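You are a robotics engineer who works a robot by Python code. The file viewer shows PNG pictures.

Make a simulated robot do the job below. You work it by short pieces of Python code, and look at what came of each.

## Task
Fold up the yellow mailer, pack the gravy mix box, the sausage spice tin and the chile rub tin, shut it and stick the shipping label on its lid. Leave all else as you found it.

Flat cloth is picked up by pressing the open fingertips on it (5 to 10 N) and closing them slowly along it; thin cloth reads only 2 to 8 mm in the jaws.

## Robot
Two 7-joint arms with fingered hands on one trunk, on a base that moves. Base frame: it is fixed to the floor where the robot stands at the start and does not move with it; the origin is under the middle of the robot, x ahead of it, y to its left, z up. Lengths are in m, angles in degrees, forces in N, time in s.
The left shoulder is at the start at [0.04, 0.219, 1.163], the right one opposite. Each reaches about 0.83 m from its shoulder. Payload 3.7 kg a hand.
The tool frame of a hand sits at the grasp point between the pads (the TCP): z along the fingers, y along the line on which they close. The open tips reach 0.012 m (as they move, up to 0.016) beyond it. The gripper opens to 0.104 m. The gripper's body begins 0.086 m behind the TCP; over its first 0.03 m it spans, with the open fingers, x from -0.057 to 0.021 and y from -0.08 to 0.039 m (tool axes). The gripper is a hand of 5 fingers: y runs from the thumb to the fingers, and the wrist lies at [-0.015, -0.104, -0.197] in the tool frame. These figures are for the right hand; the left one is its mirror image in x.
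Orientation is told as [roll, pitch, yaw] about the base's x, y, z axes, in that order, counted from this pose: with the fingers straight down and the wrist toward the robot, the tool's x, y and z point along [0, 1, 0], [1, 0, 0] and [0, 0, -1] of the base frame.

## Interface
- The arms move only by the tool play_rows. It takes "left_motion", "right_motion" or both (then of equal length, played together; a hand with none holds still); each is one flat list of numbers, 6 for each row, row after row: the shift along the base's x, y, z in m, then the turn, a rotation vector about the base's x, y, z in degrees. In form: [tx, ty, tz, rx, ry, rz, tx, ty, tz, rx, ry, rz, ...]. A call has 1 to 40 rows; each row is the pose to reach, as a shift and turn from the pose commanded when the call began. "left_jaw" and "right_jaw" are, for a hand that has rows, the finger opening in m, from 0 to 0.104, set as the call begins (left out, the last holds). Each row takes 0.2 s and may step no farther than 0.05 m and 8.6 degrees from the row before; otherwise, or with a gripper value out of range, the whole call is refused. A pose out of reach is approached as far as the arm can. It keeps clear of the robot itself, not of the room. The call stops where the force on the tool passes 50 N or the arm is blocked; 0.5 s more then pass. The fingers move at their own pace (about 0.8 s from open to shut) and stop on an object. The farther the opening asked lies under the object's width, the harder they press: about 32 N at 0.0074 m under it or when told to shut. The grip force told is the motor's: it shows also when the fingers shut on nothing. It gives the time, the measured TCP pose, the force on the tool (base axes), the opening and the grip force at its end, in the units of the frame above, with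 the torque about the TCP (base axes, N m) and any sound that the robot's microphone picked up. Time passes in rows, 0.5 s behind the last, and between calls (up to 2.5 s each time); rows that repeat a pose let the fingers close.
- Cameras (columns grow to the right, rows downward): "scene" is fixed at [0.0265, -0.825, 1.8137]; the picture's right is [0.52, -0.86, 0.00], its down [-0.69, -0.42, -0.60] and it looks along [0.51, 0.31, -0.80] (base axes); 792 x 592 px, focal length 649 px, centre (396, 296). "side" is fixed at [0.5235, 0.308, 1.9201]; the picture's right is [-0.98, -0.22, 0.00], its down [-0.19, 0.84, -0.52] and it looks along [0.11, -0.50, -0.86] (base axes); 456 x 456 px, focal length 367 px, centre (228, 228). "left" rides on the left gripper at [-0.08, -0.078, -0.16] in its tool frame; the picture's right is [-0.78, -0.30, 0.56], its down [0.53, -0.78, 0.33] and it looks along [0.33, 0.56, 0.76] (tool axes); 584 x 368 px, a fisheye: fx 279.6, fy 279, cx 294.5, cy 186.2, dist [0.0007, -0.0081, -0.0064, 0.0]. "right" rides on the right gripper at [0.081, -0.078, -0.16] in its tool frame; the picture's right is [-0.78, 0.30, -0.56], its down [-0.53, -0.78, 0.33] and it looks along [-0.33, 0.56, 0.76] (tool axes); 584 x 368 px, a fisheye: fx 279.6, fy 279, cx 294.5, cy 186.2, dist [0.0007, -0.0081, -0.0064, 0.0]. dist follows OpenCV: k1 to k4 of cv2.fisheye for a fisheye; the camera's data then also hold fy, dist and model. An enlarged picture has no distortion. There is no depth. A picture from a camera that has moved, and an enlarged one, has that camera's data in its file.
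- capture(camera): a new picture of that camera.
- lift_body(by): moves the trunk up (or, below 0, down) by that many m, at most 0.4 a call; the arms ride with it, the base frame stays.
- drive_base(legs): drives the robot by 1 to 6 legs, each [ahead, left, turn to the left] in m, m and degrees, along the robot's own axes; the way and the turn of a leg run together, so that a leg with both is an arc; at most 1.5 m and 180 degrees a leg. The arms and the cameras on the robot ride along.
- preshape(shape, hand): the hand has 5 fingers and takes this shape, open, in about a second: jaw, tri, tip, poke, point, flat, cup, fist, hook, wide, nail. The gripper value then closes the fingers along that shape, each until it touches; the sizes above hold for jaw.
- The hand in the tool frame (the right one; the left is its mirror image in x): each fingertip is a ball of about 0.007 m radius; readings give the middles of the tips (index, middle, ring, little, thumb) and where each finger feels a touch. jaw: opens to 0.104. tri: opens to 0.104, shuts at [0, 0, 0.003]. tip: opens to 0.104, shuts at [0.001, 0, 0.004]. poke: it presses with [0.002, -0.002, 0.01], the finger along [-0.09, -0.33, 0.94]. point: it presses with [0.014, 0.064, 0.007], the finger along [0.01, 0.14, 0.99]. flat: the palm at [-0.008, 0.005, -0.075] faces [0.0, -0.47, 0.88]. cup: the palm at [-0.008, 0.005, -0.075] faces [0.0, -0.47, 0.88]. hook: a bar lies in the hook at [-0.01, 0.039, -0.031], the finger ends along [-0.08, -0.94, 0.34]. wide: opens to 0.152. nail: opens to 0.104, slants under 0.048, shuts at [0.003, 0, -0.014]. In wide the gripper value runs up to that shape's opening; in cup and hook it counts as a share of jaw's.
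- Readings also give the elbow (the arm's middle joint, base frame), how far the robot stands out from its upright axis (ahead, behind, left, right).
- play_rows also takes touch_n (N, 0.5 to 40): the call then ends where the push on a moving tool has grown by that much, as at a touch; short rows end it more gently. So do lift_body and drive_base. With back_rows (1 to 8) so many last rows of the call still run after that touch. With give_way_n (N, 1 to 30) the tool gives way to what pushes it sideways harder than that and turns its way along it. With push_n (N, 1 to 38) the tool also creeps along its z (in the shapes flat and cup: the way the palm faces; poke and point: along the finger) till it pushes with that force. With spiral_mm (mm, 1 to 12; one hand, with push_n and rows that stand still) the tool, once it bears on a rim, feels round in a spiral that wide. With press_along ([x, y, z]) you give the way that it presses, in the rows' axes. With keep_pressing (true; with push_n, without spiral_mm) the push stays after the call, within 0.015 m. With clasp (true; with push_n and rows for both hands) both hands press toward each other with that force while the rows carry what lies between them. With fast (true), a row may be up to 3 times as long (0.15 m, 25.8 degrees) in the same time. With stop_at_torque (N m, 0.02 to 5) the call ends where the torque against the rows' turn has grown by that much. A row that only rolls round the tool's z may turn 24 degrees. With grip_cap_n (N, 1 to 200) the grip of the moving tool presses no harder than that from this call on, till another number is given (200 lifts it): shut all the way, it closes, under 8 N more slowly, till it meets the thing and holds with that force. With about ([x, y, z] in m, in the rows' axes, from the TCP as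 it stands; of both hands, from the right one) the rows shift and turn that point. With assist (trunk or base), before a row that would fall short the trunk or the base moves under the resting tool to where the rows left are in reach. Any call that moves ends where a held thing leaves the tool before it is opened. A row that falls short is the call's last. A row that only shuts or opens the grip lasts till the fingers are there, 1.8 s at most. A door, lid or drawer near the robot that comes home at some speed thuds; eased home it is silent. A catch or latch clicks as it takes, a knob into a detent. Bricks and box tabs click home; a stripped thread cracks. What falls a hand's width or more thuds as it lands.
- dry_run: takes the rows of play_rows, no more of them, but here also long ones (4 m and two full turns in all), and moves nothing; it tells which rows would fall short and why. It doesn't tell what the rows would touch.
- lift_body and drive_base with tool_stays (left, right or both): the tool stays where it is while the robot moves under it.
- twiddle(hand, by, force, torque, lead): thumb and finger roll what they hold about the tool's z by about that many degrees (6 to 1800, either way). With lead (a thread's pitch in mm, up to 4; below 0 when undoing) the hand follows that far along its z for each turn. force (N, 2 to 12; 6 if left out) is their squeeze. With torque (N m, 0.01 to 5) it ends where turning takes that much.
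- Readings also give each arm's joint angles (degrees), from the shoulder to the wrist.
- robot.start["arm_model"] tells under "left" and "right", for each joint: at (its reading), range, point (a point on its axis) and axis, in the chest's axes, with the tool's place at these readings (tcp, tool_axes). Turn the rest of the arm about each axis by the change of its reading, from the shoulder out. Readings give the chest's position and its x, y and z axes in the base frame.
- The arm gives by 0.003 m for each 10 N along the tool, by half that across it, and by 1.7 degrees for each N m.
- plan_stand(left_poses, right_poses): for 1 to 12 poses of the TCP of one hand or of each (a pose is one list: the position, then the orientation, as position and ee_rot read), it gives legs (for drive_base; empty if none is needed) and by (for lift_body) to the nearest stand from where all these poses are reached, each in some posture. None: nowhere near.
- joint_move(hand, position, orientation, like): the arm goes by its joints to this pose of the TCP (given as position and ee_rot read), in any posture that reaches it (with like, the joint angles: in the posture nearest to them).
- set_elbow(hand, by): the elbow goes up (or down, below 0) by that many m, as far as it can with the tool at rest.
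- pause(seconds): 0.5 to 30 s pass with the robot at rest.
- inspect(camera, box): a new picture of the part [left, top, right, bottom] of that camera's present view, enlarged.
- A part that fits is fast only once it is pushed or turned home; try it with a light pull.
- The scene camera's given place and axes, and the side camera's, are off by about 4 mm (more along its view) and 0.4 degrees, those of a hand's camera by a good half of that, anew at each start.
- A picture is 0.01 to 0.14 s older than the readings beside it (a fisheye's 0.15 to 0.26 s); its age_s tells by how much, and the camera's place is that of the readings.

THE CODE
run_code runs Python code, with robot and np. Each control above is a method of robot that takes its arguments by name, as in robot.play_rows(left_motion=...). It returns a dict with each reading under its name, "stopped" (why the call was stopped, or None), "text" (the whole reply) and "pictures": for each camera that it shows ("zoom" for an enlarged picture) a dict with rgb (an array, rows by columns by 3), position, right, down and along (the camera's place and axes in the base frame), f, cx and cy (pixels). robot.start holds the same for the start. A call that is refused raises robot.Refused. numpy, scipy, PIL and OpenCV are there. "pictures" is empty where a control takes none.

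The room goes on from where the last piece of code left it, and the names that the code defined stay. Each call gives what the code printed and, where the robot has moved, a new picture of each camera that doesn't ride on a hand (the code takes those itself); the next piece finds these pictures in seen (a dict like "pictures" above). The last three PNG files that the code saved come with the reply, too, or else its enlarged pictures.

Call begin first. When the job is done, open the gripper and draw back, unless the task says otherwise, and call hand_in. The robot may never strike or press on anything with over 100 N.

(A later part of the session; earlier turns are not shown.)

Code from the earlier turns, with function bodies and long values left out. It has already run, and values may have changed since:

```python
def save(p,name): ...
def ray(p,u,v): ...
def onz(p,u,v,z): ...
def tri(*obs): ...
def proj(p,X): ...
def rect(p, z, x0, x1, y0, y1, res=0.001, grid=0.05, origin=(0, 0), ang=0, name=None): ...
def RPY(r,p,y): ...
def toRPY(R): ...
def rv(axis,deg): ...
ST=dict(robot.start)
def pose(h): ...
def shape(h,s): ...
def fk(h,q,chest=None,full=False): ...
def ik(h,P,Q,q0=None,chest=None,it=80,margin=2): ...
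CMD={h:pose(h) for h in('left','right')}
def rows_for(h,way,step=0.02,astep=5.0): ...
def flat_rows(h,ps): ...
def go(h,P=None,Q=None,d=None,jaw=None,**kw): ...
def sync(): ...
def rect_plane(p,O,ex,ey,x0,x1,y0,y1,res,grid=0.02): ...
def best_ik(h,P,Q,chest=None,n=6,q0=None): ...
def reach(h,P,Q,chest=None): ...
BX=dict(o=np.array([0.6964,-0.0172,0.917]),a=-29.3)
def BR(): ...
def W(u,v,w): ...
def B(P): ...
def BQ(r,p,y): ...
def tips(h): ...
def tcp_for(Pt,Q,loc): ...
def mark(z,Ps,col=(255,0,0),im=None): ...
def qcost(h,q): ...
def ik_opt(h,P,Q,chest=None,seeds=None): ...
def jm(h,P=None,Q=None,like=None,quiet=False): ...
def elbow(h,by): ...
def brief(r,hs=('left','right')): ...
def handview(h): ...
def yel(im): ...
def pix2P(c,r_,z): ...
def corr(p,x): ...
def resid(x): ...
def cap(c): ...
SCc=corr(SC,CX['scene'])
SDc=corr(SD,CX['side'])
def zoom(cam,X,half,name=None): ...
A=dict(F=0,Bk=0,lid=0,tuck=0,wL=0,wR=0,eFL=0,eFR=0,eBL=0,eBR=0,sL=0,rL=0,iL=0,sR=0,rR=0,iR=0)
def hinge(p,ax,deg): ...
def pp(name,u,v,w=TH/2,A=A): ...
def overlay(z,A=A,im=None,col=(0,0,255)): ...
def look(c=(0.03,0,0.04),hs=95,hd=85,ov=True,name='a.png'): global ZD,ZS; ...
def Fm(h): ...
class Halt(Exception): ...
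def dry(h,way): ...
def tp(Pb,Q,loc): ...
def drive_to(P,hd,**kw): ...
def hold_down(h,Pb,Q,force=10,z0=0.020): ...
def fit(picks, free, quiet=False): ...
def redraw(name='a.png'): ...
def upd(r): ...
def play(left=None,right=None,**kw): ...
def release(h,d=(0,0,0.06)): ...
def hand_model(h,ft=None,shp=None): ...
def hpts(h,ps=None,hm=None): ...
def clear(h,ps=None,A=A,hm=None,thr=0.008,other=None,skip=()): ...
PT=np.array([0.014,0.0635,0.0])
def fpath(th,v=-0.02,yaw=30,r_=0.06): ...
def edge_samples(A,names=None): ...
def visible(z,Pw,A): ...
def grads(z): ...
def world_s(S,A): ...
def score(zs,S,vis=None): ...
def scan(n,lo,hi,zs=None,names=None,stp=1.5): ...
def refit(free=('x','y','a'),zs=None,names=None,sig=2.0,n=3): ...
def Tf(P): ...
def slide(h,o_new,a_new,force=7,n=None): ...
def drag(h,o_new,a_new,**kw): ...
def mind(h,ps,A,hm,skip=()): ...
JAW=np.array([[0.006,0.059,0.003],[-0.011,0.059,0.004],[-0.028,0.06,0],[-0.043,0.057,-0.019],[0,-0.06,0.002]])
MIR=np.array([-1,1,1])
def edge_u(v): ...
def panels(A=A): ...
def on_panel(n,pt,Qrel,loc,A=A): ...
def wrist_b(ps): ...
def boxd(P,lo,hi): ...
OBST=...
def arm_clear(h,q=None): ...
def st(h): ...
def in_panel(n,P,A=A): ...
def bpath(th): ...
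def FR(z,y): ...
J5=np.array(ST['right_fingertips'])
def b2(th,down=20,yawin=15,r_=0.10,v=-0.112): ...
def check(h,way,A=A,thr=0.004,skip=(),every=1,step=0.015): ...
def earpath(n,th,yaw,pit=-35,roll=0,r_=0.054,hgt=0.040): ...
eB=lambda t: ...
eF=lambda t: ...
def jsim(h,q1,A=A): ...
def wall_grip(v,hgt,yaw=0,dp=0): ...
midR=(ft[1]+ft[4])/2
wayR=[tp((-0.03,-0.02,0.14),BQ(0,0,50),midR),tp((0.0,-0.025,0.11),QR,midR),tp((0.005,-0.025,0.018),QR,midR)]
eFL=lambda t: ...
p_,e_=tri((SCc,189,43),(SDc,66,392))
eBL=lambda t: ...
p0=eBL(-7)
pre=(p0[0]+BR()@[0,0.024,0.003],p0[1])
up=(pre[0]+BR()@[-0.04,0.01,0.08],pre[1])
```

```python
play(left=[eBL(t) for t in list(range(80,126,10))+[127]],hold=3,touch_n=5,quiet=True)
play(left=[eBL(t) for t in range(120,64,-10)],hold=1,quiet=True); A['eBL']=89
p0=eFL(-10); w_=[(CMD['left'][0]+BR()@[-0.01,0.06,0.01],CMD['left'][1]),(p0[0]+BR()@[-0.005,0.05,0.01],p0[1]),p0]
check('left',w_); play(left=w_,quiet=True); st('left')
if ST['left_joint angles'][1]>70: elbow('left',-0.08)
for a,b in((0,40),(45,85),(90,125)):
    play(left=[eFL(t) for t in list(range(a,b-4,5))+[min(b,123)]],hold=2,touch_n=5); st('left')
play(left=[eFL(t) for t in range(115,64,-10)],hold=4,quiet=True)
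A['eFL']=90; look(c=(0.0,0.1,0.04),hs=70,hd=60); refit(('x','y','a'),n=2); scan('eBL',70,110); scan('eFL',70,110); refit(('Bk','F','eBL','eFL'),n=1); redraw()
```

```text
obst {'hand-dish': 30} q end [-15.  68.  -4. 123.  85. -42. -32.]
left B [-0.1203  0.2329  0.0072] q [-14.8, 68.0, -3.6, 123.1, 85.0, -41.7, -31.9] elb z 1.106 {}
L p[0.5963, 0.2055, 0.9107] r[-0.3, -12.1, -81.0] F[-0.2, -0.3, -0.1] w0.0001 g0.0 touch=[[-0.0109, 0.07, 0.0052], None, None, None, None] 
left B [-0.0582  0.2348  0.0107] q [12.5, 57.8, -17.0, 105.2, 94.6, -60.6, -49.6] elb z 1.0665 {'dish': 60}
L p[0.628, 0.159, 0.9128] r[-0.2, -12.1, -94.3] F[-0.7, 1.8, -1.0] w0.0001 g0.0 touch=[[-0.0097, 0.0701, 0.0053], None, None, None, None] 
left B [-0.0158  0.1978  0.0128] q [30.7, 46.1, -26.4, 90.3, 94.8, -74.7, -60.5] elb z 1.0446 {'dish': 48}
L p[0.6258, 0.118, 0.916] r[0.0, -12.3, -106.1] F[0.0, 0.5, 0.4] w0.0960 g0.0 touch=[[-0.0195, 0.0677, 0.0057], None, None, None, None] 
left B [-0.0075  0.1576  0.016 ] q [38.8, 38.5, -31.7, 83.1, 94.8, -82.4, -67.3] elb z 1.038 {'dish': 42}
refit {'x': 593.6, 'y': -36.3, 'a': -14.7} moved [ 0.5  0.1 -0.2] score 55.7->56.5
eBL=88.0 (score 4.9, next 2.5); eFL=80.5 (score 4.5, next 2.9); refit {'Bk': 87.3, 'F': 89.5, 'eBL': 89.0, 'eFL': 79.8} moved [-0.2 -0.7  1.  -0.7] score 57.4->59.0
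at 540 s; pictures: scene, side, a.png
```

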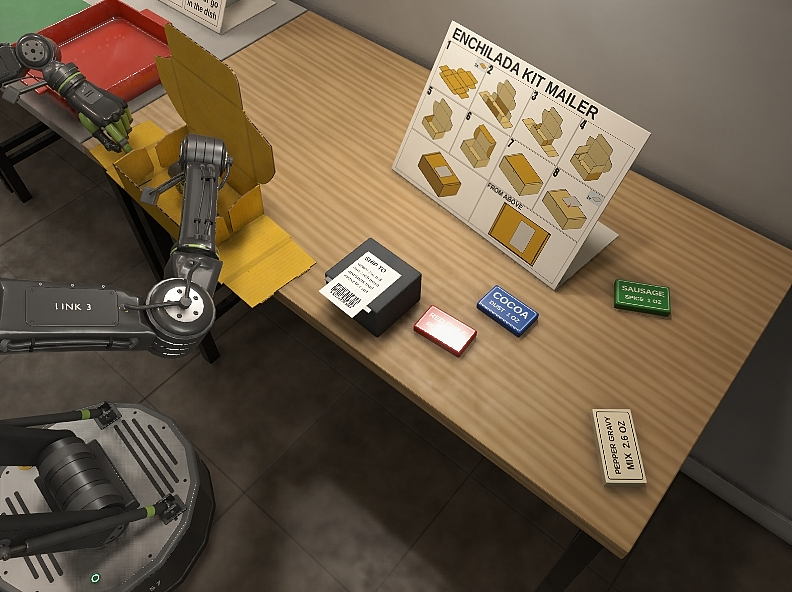

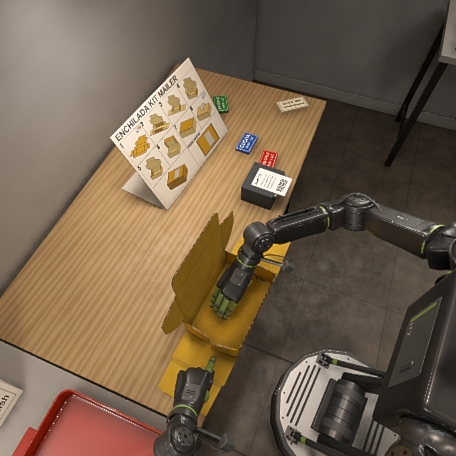

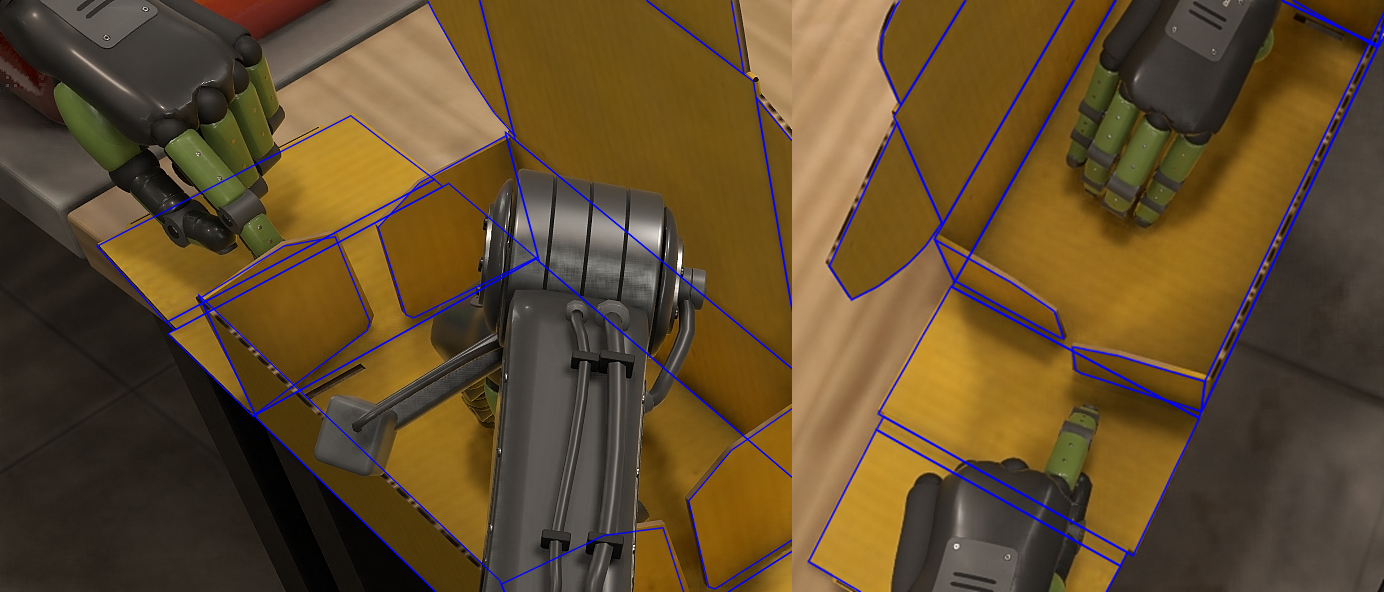

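```python
play(left=[eFL(t) for t in list(range(75,131,10))+[133]],hold=3,touch_n=5,quiet=True)
play(left=[eFL(t) for t in range(125,64,-10)],hold=1,quiet=True); A['eFL']=89
go('left',d=BR()@[0,0.05,0.02],quiet=True)
release('right',(0,0,0.018))
Q=BQ(0,-4,-50); PTL=PT*MIR
w_=[tp((0.092,0.235,0.035),Q,PTL),tp((0.092,0.235,0.011),Q,PTL)]; check('left',w_); play(left=w_,quiet=True)
go('left',push_n=1.5,press_along=[0,0,-1],hold=6); print(B(tips('left')[0])); st('left')
go('left',d=BR()@[-0.033,0,0],step=0.003,push_n=1.5,press_along=[0,0,-1]); print(B(tips('left')[0]))
release('left',(0,0,0.05))
BX['a']+=4; BX['o']+=BR()@[-0.006,0,0]
look(c=(0.0,0.05,0.06),hs=110,hd=100); refit(('x','y','a'),sig=4,n=5); scan('eFL',70,110); refit(('x','y','a','Bk','F','eBL','eFL'),n=1); redraw(); print([round(edge_u(v),4) for v in(-0.24,0,0.24)])
```

```text
obst {'hand-dish': 33} q end [ 36.  49. -28.  81.  80. -66. -40.]
L p[0.7288, 0.2304, 0.9025] r[0.0, -3.8, -64.4] F[-0.5, -0.1, -0.2] w0.0960 g0.1 
[0.0932 0.2359 0.0078]
left B [0.0629 0.2923 0.0025] q [35.8, 48.4, -27.0, 80.5, 80.1, -66.4, -40.7] elb z 1.0605 {'dish': 54}
L p[0.6966, 0.2394, 0.9013] r[-0.1, -4.0, -64.4] F[-0.1, 0.0, 0.5] w0.0960 g0.1 touch=[[-0.0144, 0.0611, 0.0055], None, None, None, None] 
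[0.0586 0.2366 0.0055]
refit {'x': 586.5, 'y': -37.2, 'a': -11.0} moved [-1.2 -2.  -0.8] score 94.1->101.6
eFL=91.0 (score 4.8, next 4.1); refit {'x': 587.4, 'y': -37.3, 'a': -11.0, 'Bk': 87.6, 'F': 87.7, 'eBL': 89.2, 'eFL': 91.4} moved [ 0.9 -0.1  0.   0.4 -1.7  0.2  0.4] score 101.9->103.5
[np.float64(-0.029), np.float64(-0.0349), np.float64(-0.0408)]
at 558 s; pictures: scene, side, a.png
```

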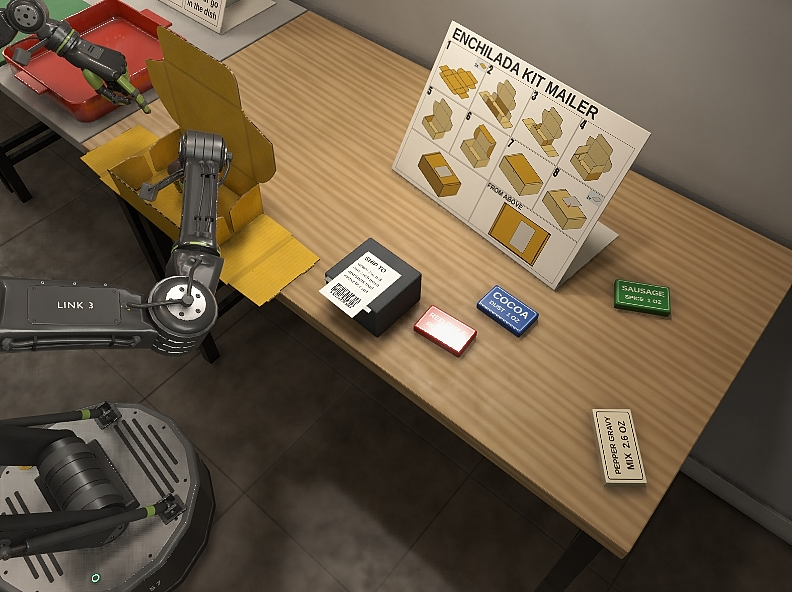

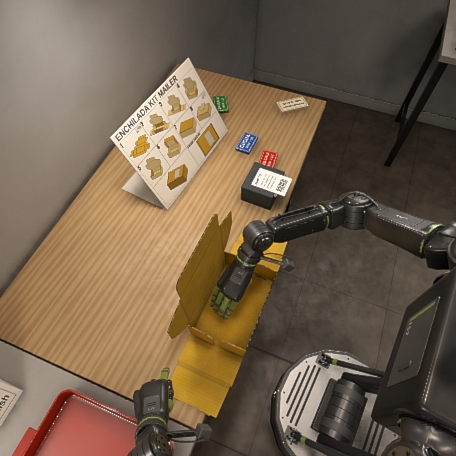

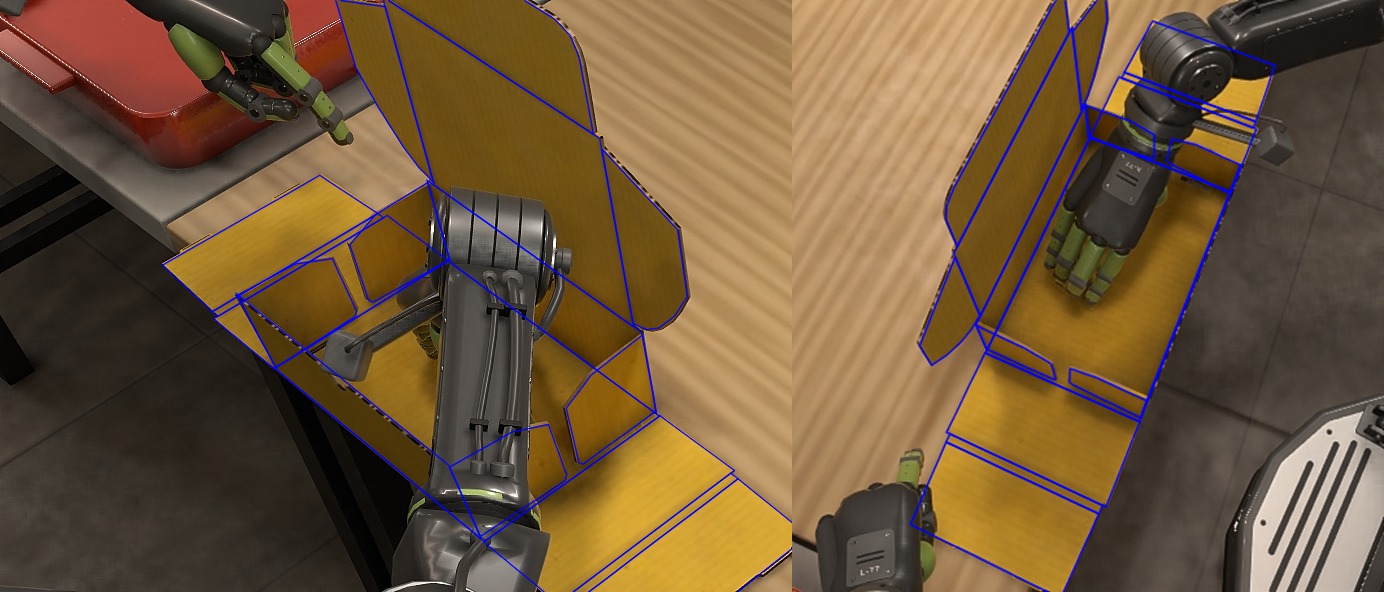

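```python
play(right=[tp((0.008,-0.036,0.018),BQ(-6,0,88),midR)],quiet=True,step=0.005); go('right',push_n=22,keep_pressing=True,press_along=[0,0,-1],hold=8); print(clear('right',skip=('base',)))
go('left',d=BR()@[-0.10,0.03,0.03],quiet=True)
shape('left','nail'); go('left',jaw=0.044,hold=4,quiet=True); THL=np.array(ST['left_fingertips'][4]); print(THL)
def side_hook(n,th,loc,u=-0.056,v=0.266):
    s=1 if n=='L' else -1; A2=dict(A); A2['s'+n]=th; A2['r'+n]=A2['i'+n]=min(5,max(0,th)/3)
    Q=BQ(0,np.interp(th,[0,40,95],[-33,-30,-8]),-s*np.interp(th,[0,15,60],[45,45,75]))
    return (pp('i'+n,u+np.interp(th,[10,50],[0,0.02]),s*v,-0.0085,A=A2)-Q@loc,Q),A2
for th in (-2,10,30,50,70,88):
    ps,A2=side_hook('L',th,THL); b=ik_opt('left',*ps); hp=np.array([Tf(x) for x in hpts('left',ps)[0]]); rad=hand_model('left')[1]
    print(th,clear('left',ps,A2),wrist_b(ps),{k:round((boxd(hp,*OBST[k])-rad).min()*1000) for k in('table','table2','dish')},None if b is None else (b[1].round(),arm_clear('left',b[1])))
```

```text
R p[0.583, -0.0723, 0.913] r[-6.7, -1.8, 77.3] F[-4.7, -5.7, 23.8] w0.1037 g0.1 touch=[None, [-0.0056, 0.0615, 0.0124], None, None, [0.0009, -0.0594, 0.0069]] 
th3-table 2
[-0.0002 -0.0304 -0.0148]
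-2 th2-iL -2, th3-iL 1, th2-table -31 [-0.1803  0.3689  0.0992] {'table': 7, 'table2': 36, 'dish': 30} (array([ -6.,  11.,  25., 112.,  72., -70., -59.]), {})
10 th3-iL 1, th2-iL 2, th2-table 7 [-0.1792  0.3673  0.139 ] {'table': 20, 'table2': 40, 'dish': 40} (array([ -5.,  15.,  24., 117.,  71., -71., -50.]), {})
30 th3-iL 1 [-0.1478  0.3664  0.1941] {'table': 61, 'table2': 77, 'dish': 70} (array([  6.,  17.,  23., 117.,  73., -85., -45.]), {})
50 th3-iL 0 [-0.1037  0.3443  0.245 ] {'table': 99, 'table2': 125, 'dish': 115} (array([ 17.,  29.,   8., 112.,  81., -85., -40.]), {})
70 th3-iL 1, mid2-iL 7 [-0.083   0.2883  0.289 ] {'table': 127, 'table2': 174, 'dish': 169} (array([ 30.,  34.,  -9., 112.,  82., -85., -31.]), {})
88 th3-iL 1, mid2-iL 6, mid3-iL 7 [-0.0778  0.2244  0.3119] {'table': 139, 'table2': 214, 'dish': 215} (array([ 40.,  33., -23., 112.,  76., -86., -21.]), {})
at 567 s; pictures: scene, side
```

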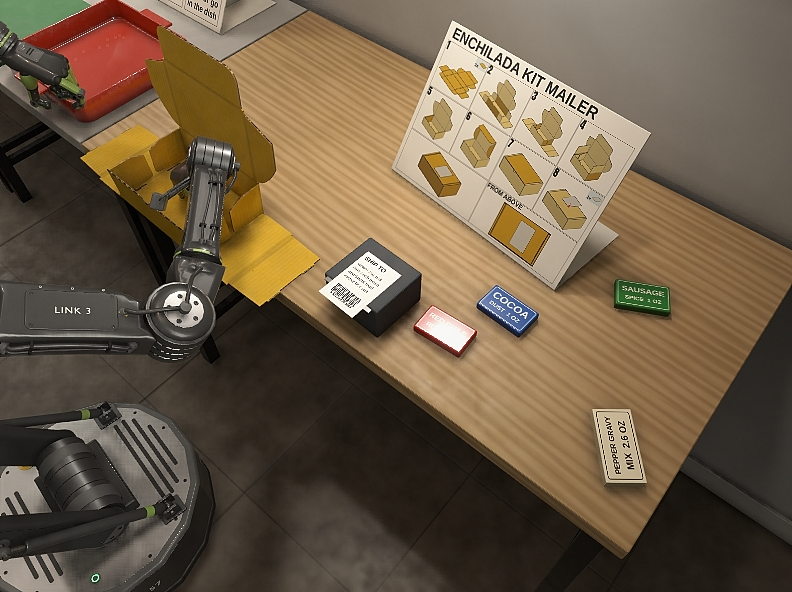

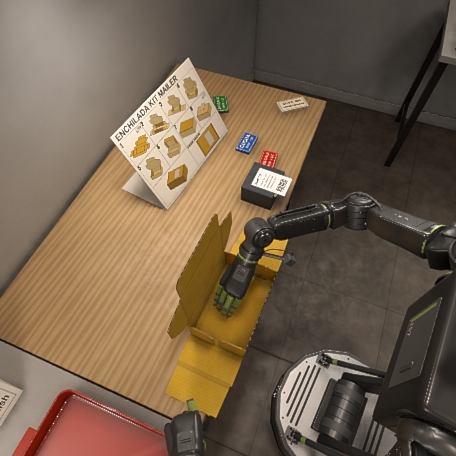

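```python
sh=lambda t: side_hook('L',t,THL,u=-0.059,v=0.267)[0]
p0=sh(-1.2); dd=BR()@np.array([-0.707,0.707,0]); w_=[(p0[0]+dd*0.035+[0,0,0.06],p0[1]),(p0[0]+dd*0.035,p0[1]),p0]
check('left',w_,skip=()); play(left=w_[:2],quiet=True); st('left'); play(left=w_[2:],step=0.005,touch_n=4); st('left')
for a,b in((0,15),(18,45),(48,72)):
    play(left=[sh(t) for t in range(a,b+1,3)],hold=2,touch_n=6); st('left')
A.update(sL=72,rL=5,iL=5); look(c=(0.0,0.12,0.07),hs=80,hd=70); refit(('x','y','a'),n=1); refit(('sL','rL','iL','F','Bk'),n=3); redraw()
```

```text
row 7 / 13 th2-table 1 
  row 8 / 13 th2-table -14 
  row 9 / 13 th2-table -29 
  row 10 / 13 th2-table -29 
  row 11 / 13 th3-iL 4, th2-table -29 
  row 12 / 13 th2-iL 2, th3-iL 4, th2-table -29 
  obst {'hand-dish': 22} q end [-17.  48.   1. 112.  94. -30. -52.]
left B [-0.0621  0.2661 -0.008 ] q [-24.9, 44.7, 11.2, 113.4, 100.2, -35.3, -60.4] elb z 1.0153 {}
L p[0.6009, 0.2096, 0.8925] r[0.2, -32.7, -56.3] F[-0.3, 0.4, -0.3] w0.0435 g0.1 
left B [-0.0338  0.245  -0.0075] q [-16.5, 46.8, 2.6, 111.7, 93.4, -32.1, -52.8] elb z 1.0167 {}
L p[0.6003, 0.2036, 0.9446] r[-0.3, -31.9, -55.5] F[-0.3, 1.1, -0.8] w0.0435 g0.1 touch=[None, None, None, None, [-0.003, -0.0234, -0.0191]] 
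left B [-0.0333  0.239   0.0446] q [-15.8, 53.0, 4.9, 119.3, 85.5, -32.4, -35.3] elb z 1.0396 {}
L p[0.598, 0.1584, 1.0082] r[0.1, -28.0, -75.5] F[-0.7, 0.0, 0.3] w0.0440 g0.0 touch=[None, None, None, None, [-0.0039, -0.0236, -0.0158]] 
left B [-0.0269  0.1942  0.1082] q [10.7, 56.7, -7.7, 114.6, 99.1, -52.6, -40.5] elb z 1.0589 {}
L p[0.5837, 0.0983, 1.0368] r[0.0, -17.5, -85.8] F[0.8, 0.5, 0.3] w0.0432 g0.2 touch=[None, None, None, None, [-0.0055, -0.0239, -0.0094]] 
left B [-0.0295  0.1324  0.1368] q [36.6, 49.1, -25.5, 113.1, 90.6, -69.1, -28.2] elb z 1.0668 {}
refit {'x': 587.4, 'y': -38.2, 'a': -10.9} moved [ 0.  -0.9  0.4] score 65.5->65.7
refit {'sL': 74.0, 'rL': 6.6, 'iL': -0.4, 'F': 87.7, 'Bk': 87.6} moved [ 2.   1.6 -5.4 -0.  -0. ] score 65.3->67.0
at 583 s; pictures: scene, side, a.png
```

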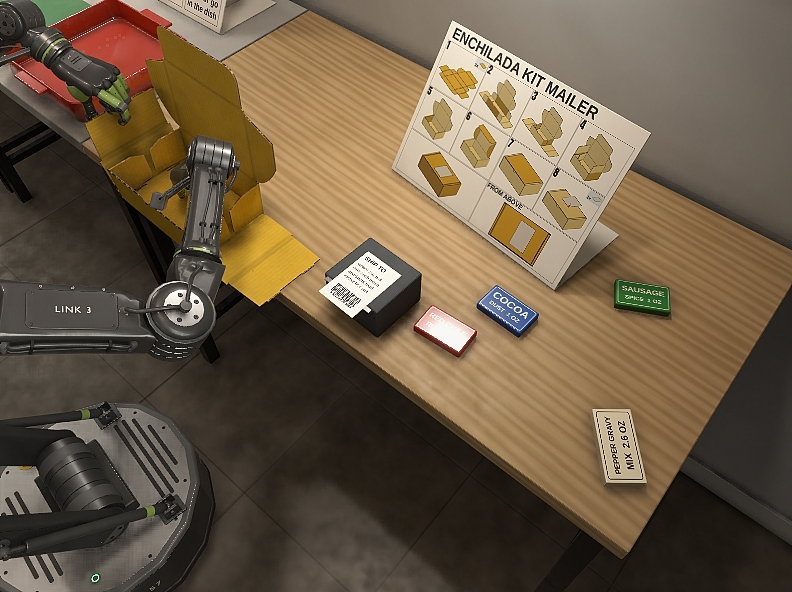

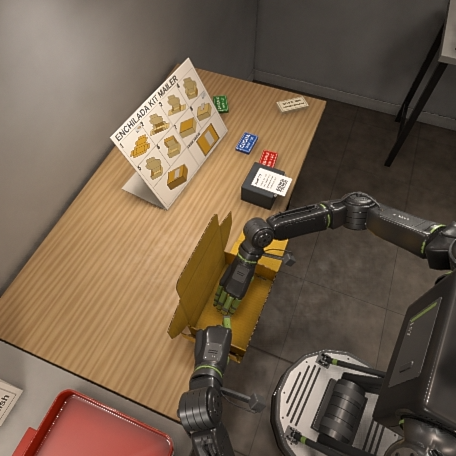

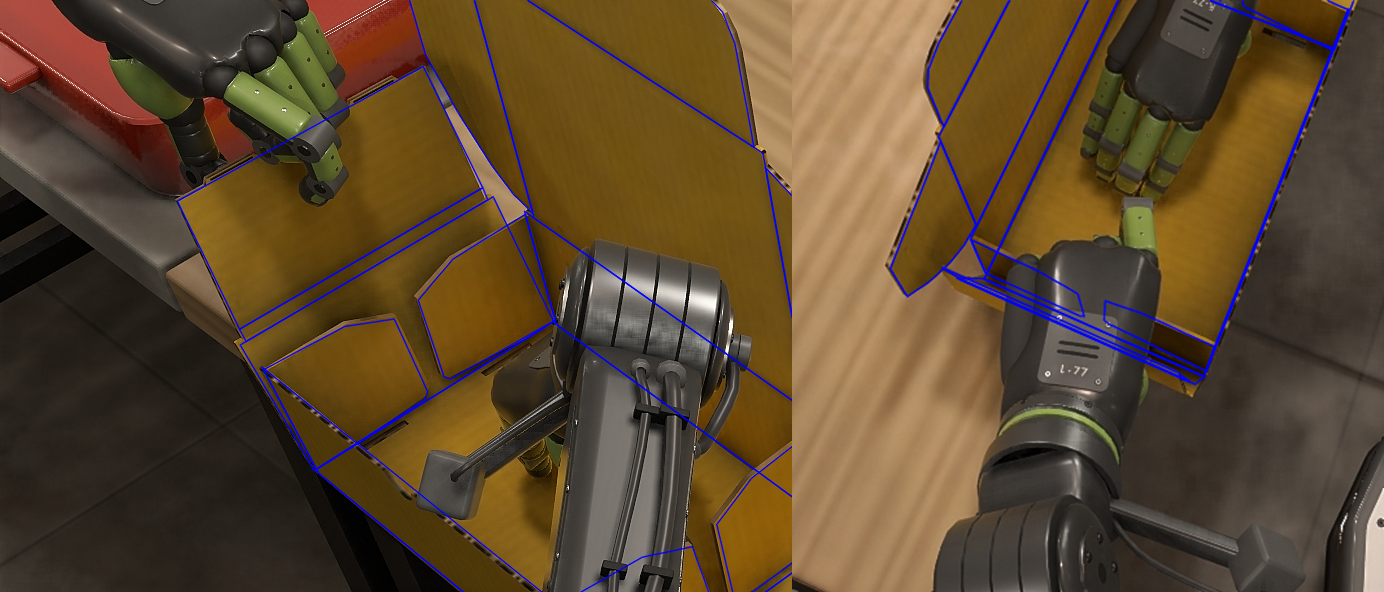

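```python
def side_hook2(n,phi,loc,u=-0.030,v=0.262):
    s=1 if n=='L' else -1; A2=dict(A); A2['s'+n]=90; A2['r'+n]=phi*0.6; A2['i'+n]=phi*0.4
    Q=BQ(0,np.interp(phi,[8,70],[-10,5]),-s*80)
    return (pp('i'+n,u,s*v,-0.0085,A=A2)-Q@loc,Q),A2
for ph in (10,30,50,70): ps,A2=side_hook2('L',ph,THL); print(ph,clear('left',ps,A2))
play(left=[sh(t) for t in range(75,88,3)]+[side_hook2('L',ph,THL)[0] for ph in range(10,51,5)],hold=2,touch_n=7); st('left')
A.update(sL=90,rL=28,iL=20); look(c=(0.0,0.12,0.07),hs=70,hd=60); refit(('x','y','a'),n=1); refit(('sL','rL','iL'),n=4,sig=4); redraw()
```

```text
10 th3-iL 0, mid2-iL 5, mid3-iL 6
30 th3-iL 0, mid2-iL 5, mid3-iL 6
50 th3-iL 0, mid2-iL 7, mid3-iL 8, idx2-other:palm 20
70 th3-iL 1, idx2-other:palm -6
L p[0.5739, 0.0166, 1.0162] r[-0.1, 0.2, -90.7] F[1.0, 0.9, 0.9] w0.0435 g0.1 touch=[None, None, None, None, [0.001, -0.024, -0.0066]] 
left B [-0.0236  0.0513  0.1162] q [55.1, 31.7, -44.7, 104.5, 75.9, -83.7, -17.0] elb z 1.08 {}
refit {'x': 587.4, 'y': -38.4, 'a': -10.9} moved [-0.  -0.2 -0.2] score 40.2->40.3
refit {'sL': 90.1, 'rL': 27.3, 'iL': 21.3} moved [ 0.1 -0.7  1.3] score 40.2->40.4
at 590 s; pictures: scene, side, a.png
```

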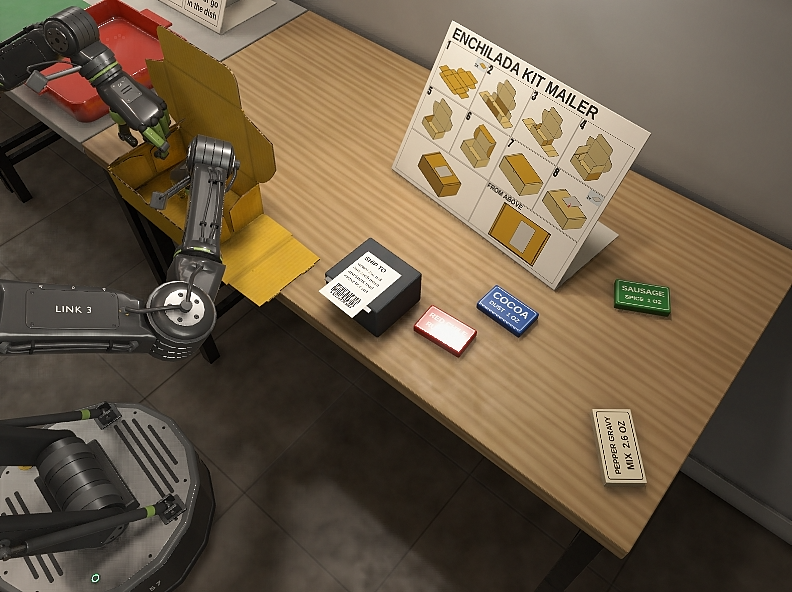

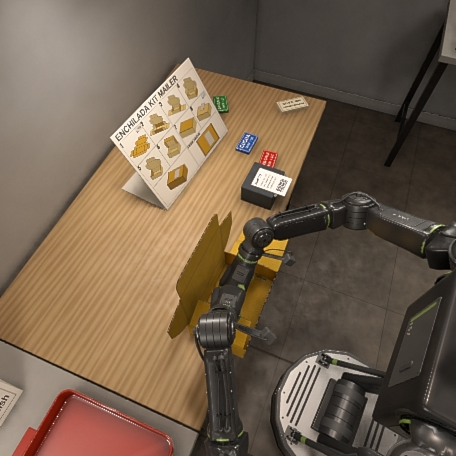

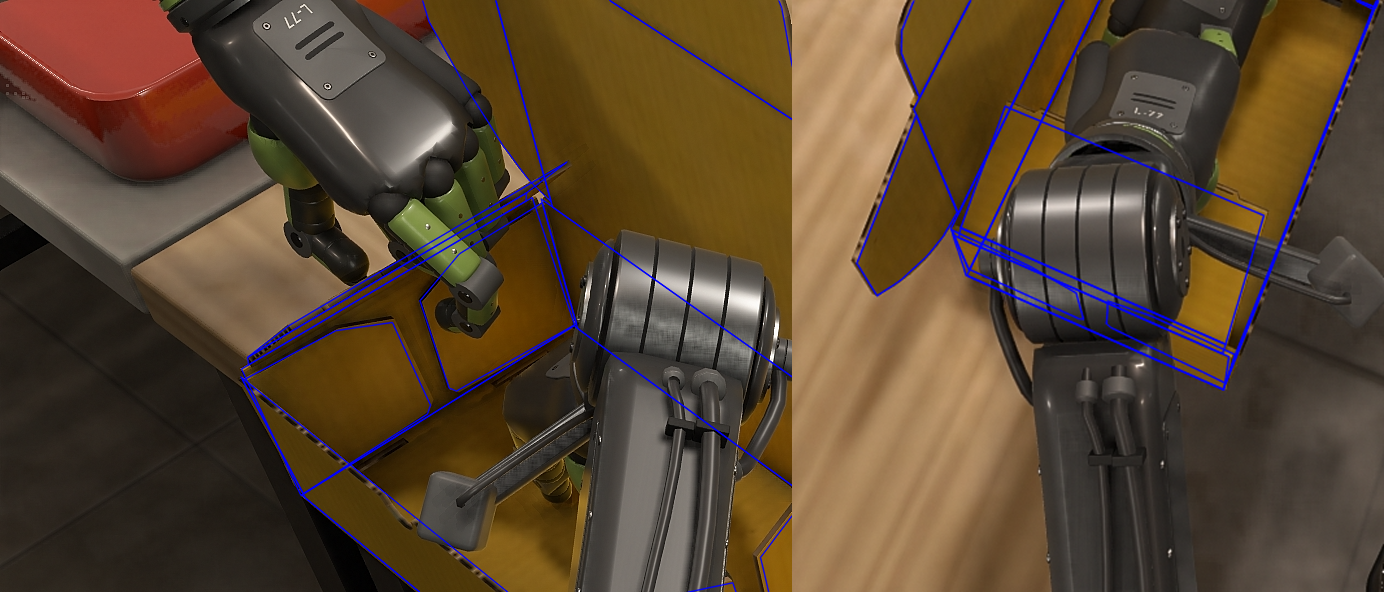

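```python
play(left=[side_hook2('L',ph,THL)[0] for ph in range(45,9,-7)]+[sh(t) for t in range(85,57,-4)],quiet=True)
go('left',d=BR()@[-0.02,0.03,0.0],quiet=True,step=0.01); go('left',d=BR()@[-0.02,0.05,0.05],quiet=True)
shape('left','jaw')
A.update(sL=62,rL=8,iL=3); look(c=(0.0,0.14,0.07),hs=80,hd=70); refit(('x','y','a'),n=1); scan('sL',45,80); refit(('sL','rL','iL','eBL','eFL'),n=4,sig=4); redraw(); st('left')
```

```text
refit {'x': 587.5, 'y': -37.3, 'a': -10.8} moved [0.1 1.1 0.4] score 67.3->68.5
sL=61.5 (score 17.0, next 14.1); refit {'sL': 59.1, 'rL': 11.2, 'iL': 6.0, 'eBL': 89.0, 'eFL': 90.5} moved [-2.4  3.2  3.  -0.2 -1. ] score 69.0->71.5
left B [-0.0704  0.2386  0.1777] q [14.2, 68.9, -0.5, 115.7, 115.4, -66.8, -43.1] elb z 1.1219 {}
at 600 s; pictures: scene, side, a.png
```

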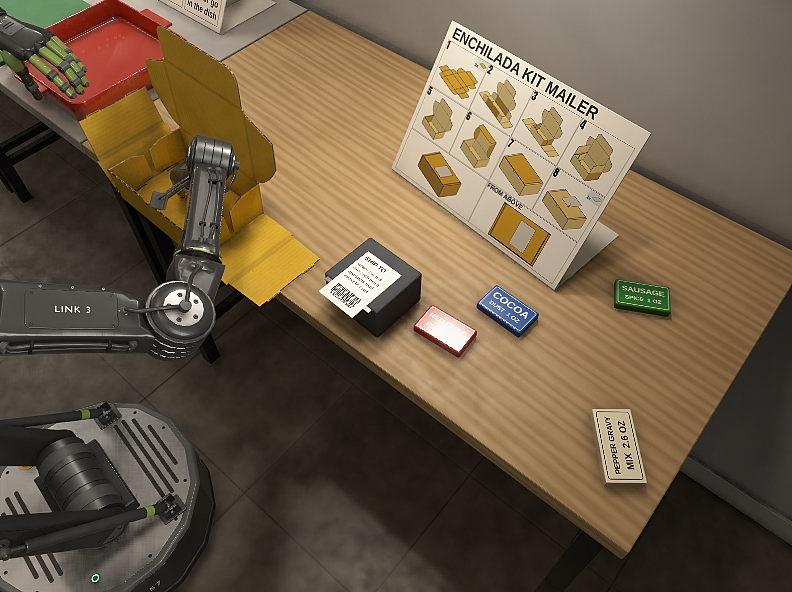

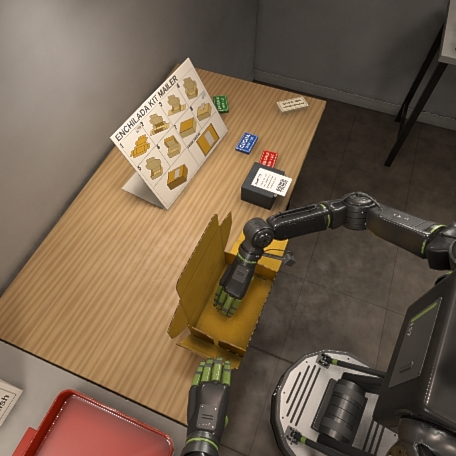

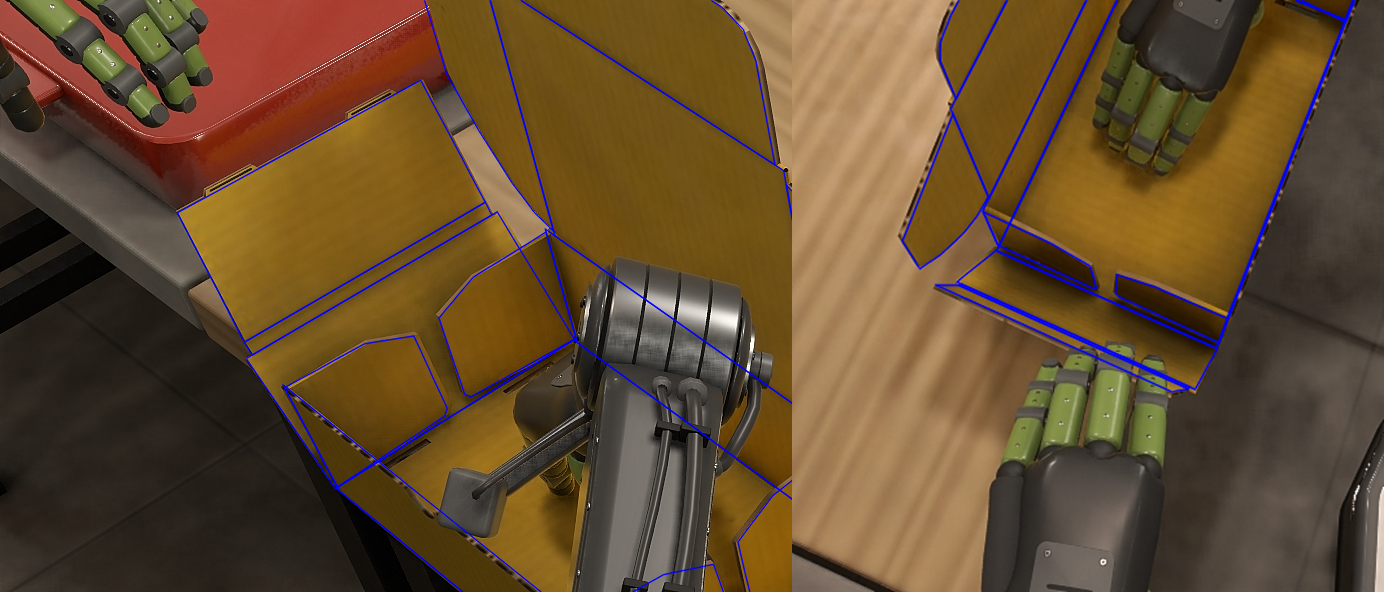

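```python
def jaw_tips(w):
    k=np.interp(w,[0,0.05,0.104],[0,1,2]); S=np.array([[0.006,0.007,0.004],[-0.011,0.007,0.004],[-0.027,0.008,0],[-0.042,0.01,-0.012],[0,-0.008,0.003]])
    return S+(J5-S)*k if k<=1 else J5+(JAW-J5)*(k-1)
def roll_state(n,al,phi):
    A2=dict(A); A2['s'+n]=al; fr=np.interp(phi,[0,90,180],[0.62,0.56,0.5]); A2['r'+n]=phi*fr; A2['i'+n]=phi*(1-fr); return A2
def roll_pose(n,al,phi,u=0.002,r_=0.055):
    s=1 if n=='L' else -1; A2=roll_state(n,al,phi); M_=MIR if n=='L' else 1
    f=B(pp('i'+n,u,s*(0.2065+r_),-0.0072,A=A2))
    if phi<90: w=0.063; pit=np.interp(phi,[17,50,90],[-30,-30,-24.5])
    else:
        th=np.array([u,s*0.1312,np.interp(phi,[90,112,135,160,180],[0.06,0.055,0.049,0.034,0.027])]); d=f-th
        w=np.hypot(d[1],d[2])-0.015; pit=-np.degrees(np.arctan2(d[2],abs(d[1])))
    ft=jaw_tips(w)*M_; Q=BQ(0,pit,-s*90); return tp(f,Q,ft[1]),w,A2,ft
for al,ph in ((59,17),(75,25),(90,35),(90,60),(90,85),(90,100),(90,120),(90,140),(90,160),(90,180)):
    ps,w,A2,ft=roll_pose('L',al,ph); hm=hand_model('left',ft,'jaw'); q=reach('left',*ps)
    print(al,ph,'w%.3f'%w,clear('left',ps,A2,hm,thr=0.005),'| R:',clear('right',None,A2,skip=('base',),thr=0.012,other=hpts('left',ps,hm)),None if q is None else (q.round(),arm_clear('left',q)))
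```

```text
59 17 w0.063 mid2-iL -8, mid3-iL -7, ring2-iL -3 | R: th3-table 2 (array([  29.,   30.,    7.,   87.,   96., -103.,  -62.]), {'dish': 60})
75 25 w0.063 mid2-iL -3, mid3-iL -2, idx3-iL 0 | R: th3-table 2 (array([ 31.,  27.,   3.,  92.,  95., -99., -57.]), {})
90 35 w0.063 mid3-iL 0, idx3-iL 1, ring3-iL 4 | R: th3-table 2 (array([ 31.,  24.,  -2.,  95.,  91., -95., -54.]), {})
90 60 w0.063 mid3-iL 0, idx3-iL 1, ring3-iL 4 | R: th3-table 2 (array([ 31.,  22.,  -5.,  95.,  88., -93., -54.]), {})
90 85 w0.063 th3-sL 2, mid3-iL 0, idx3-iL 1, ring3-iL 5 | R: th3-table 2 (array([ 30.,  22.,  -8.,  95.,  84., -92., -55.]), {})
90 100 w0.061 th3-eFL 5, th3-sL 1, mid3-iL 0, idx3-iL 1, ring3-iL 5, mid3-other:mid1 25 | R: mid1-iL 11, mid2-iL 11, th3-table 2, mid1-other:mid3 25 (array([ 32.,  23., -12.,  95.,  80., -92., -52.]), {})
90 120 w0.054 th3-eFL 4, th3-sL 1, mid3-iL 0, idx3-iL 1, ring3-iL 4, mid2-other:mid1 12 | R: mid2-iL 11, th3-table 2, mid1-other:mid2 12 (array([ 37.,  24., -20.,  96.,  74., -93., -47.]), {})
90 140 w0.044 th3-eFL 4, th3-sL 1, mid3-iL 0, idx3-iL 1, ring3-iL 4, mid2-other:mid1 10 | R: th3-table 2, mid1-other:mid2 10 (array([ 40.,  25., -27.,  96.,  69., -96., -43.]), {})
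90 160 w0.029 th3-eFL 4, th3-sL 0, mid3-iL 0, idx3-iL 0, ring3-iL 3, mid1-other:mid1 14 | R: th3-table 2, mid1-other:mid1 14 (array([ 39.,  25., -28.,  95.,  68., -96., -44.]), {})
90 180 w0.011 th3-eFL 4, idx3-eFL 4, th3-sL 0, mid3-iL 0, idx3-iL 0, ring3-iL 2, mid1-other:mid1 26 | R: th3-table 2, mid1-other:mid1 26 (array([ 40.,  26., -29.,  95.,  66., -97., -44.]), {})
at 600 s; pictures: none, as the robot has not moved
```

```python
go('left',jaw=0.063,hold=3,quiet=True)
def rp(n,al,ph,**k): return roll_pose(n,al,ph,r_=np.interp(ph,[17,50],[0.064,0.055]),**k)
p0=rp('L',59,17)[0]; w_=[(p0[0]+BR()@[-0.02,0.04,0.03],p0[1]),(p0[0]+BR()@[0,0.025,0],p0[1])]
check('left',w_); play(left=w_,quiet=True); st('left')
play(left=[rp('L',al,ph)[0] for al,ph in((59,17),(65,20),(72,24),(80,28),(90,35),(90,45),(90,55),(90,65),(90,75),(90,85))],hold=2,touch_n=7); st('left')
A.update(roll_state('L',90,85)); look(c=(0.0,0.11,0.06),hs=60,hd=55); refit(('x','y','a'),n=1); refit(('sL','rL','iL'),n=3,sig=4); redraw(); save(zoom('left',W(-0.06,0.11,0.06),80),'b.png')
```

```text
obst {} q end [ 32.  52. -15.  85. 119. -86. -70.]
left B [-0.0067  0.2479  0.1193] q [31.3, 51.1, -13.8, 84.6, 118.4, -86.9, -70.0] elb z 1.0657 {}
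L p[0.599, 0.0594, 0.9869] r[0.0, -25.3, -100.6] F[-0.8, 1.3, 2.0] w0.0628 g0.1 touch=[None, [0.0089, 0.038, 0.0115], None, None, None] 
left B [-0.0069  0.0971  0.0869] q [36.5, 38.3, -28.2, 94.6, 100.9, -72.7, -55.7] elb z 1.0364 {}
refit {'x': 587.4, 'y': -38.4, 'a': -10.8} moved [-0.1 -1.1  0.2] score 42.5->44.0
refit {'sL': 90.3, 'rL': 49.0, 'iL': 33.7} moved [ 0.3  1.1 -3.4] score 43.7->44.2
at 616 s; pictures: scene, side, a.png, b.png
```

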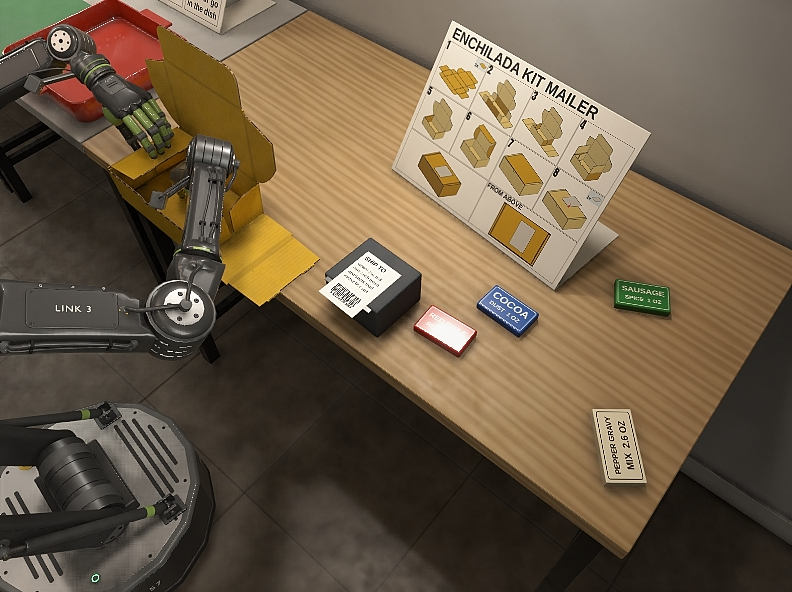

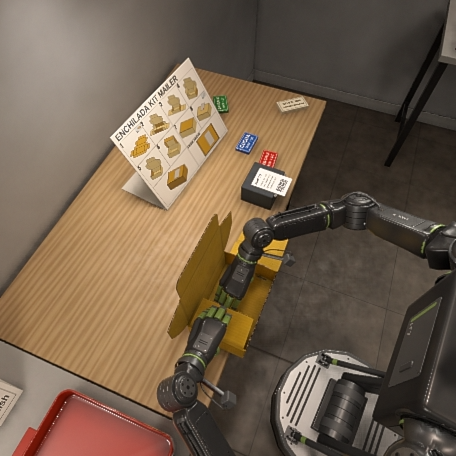

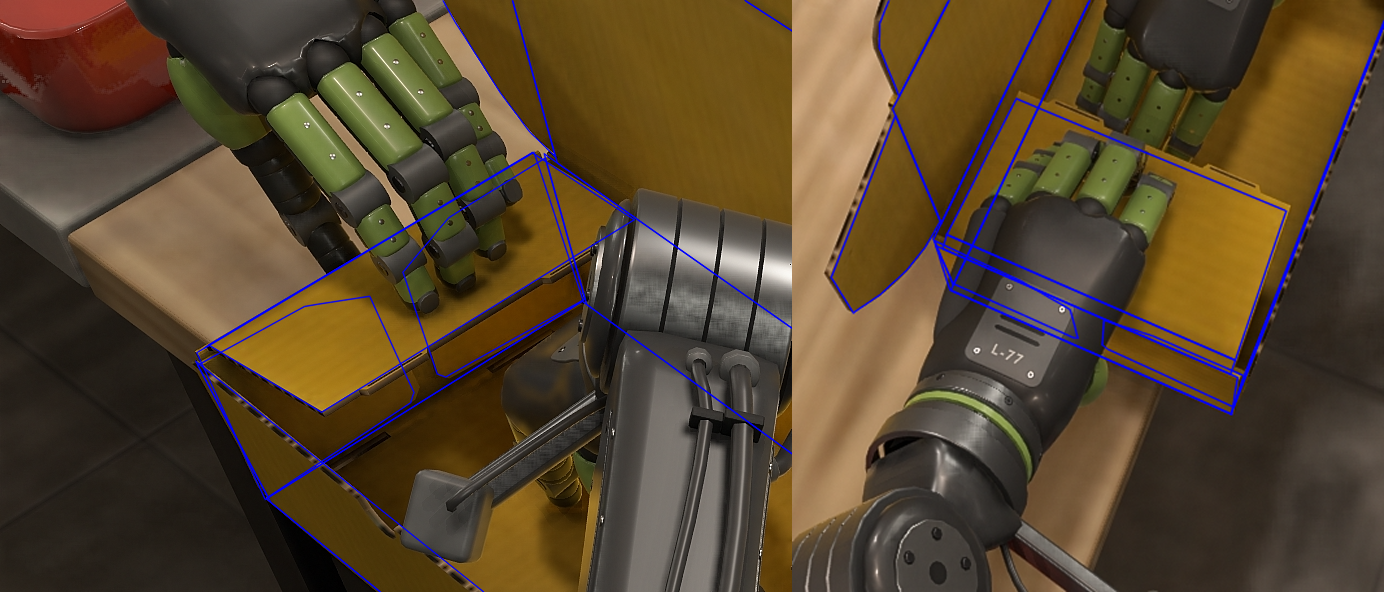

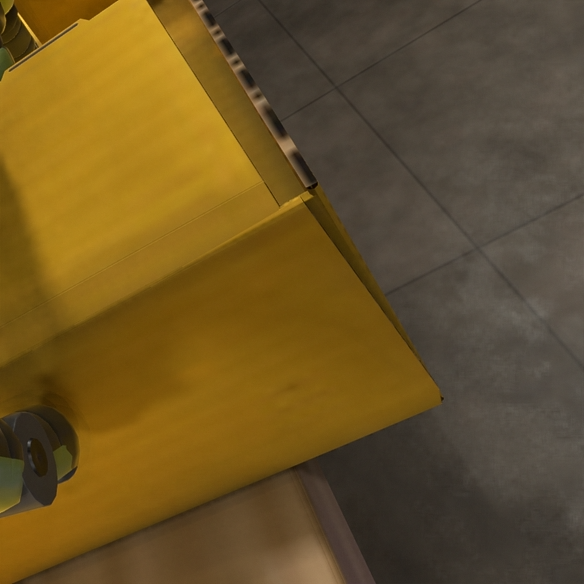

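```python
def roll_steps(n,phis,w_now):
    h='left' if n=='L' else 'right'
    for ph in phis:
        ps,w,A2,ft=roll_pose(n,90,ph); kw={}
        if abs(w-w_now)>=0.0035: kw[h+'_jaw']=w; w_now=w
        print(ph,end=' '); r=play(**{h:[ps]},step=0.006,hold=1,touch_n=8,**kw)
    return w_now
wn=roll_steps('L',[92,100,110,120,130,140,150],0.063)
A.update(roll_state('L',90,150)); look(c=(0.0,0.11,0.05),hs=55,hd=50); refit(('x','y','a'),n=1); refit(('sL','rL','iL'),n=3,sig=4); redraw(); save(zoom('left',W(-0.06,0.11,0.06),70),'b.png')
```

```text
92 L p[0.5992, 0.0584, 0.9798] r[0.1, -23.7, -100.5] F[-0.3, 1.1, 1.5] w0.0626 g0.0 touch=[None, [0.0099, 0.0374, 0.0128], None, None, None] 
100 L p[0.5988, 0.0567, 0.9751] r[0.1, -19.2, -100.6] F[-0.3, 0.5, 1.4] w0.0627 g0.1 touch=[None, [0.0097, 0.0379, 0.0121], None, None, None] 
110 L p[0.5972, 0.0572, 0.9686] r[0.3, -13.2, -100.6] F[0.3, -0.5, 1.1] w0.0585 g0.0 touch=[None, [0.0102, 0.0364, 0.0124], None, None, None] 
120 L p[0.5977, 0.059, 0.9628] r[0.0, -7.8, -100.5] F[-0.6, -0.9, 0.3] w0.0542 g0.0 touch=[None, [0.0136, 0.0332, 0.0117], None, None, None] 
130 L p[0.5977, 0.0594, 0.9561] r[0.0, -2.5, -100.4] F[-0.1, -0.5, 1.4] w0.0498 g0.0 touch=[None, [0.0136, 0.0311, 0.0125], None, None, None] 
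140 L p[0.5985, 0.0618, 0.9512] r[0.4, 1.3, -100.5] F[0.3, 1.0, 2.4] w0.0392 g3.3 touch=[[-0.0061, 0.0217, 0.0076], [0.0148, 0.0246, 0.0106], [0.0278, 0.019, 0.0046], None, [-0.0005, -0.0205, 0.0022]] 
150 L p[0.5976, 0.0652, 0.9461] r[0.4, 2.8, -100.6] F[0.3, -1.8, 2.9] w0.0358 g0.1 touch=[[-0.0062, 0.0225, 0.0074], [0.0113, 0.0212, 0.0065], [0.0277, 0.0185, 0.0037], None, None] 
refit {'x': 587.4, 'y': -38.4, 'a': -10.8} moved [ 0.  -0.  -0.2] score 29.5->29.5
refit {'sL': 90.2, 'rL': 49.8, 'iL': 94.6} moved [  0.2 -28.2  22.6] score 29.6->32.0
at 629 s; pictures: scene, side, a.png, b.png
```

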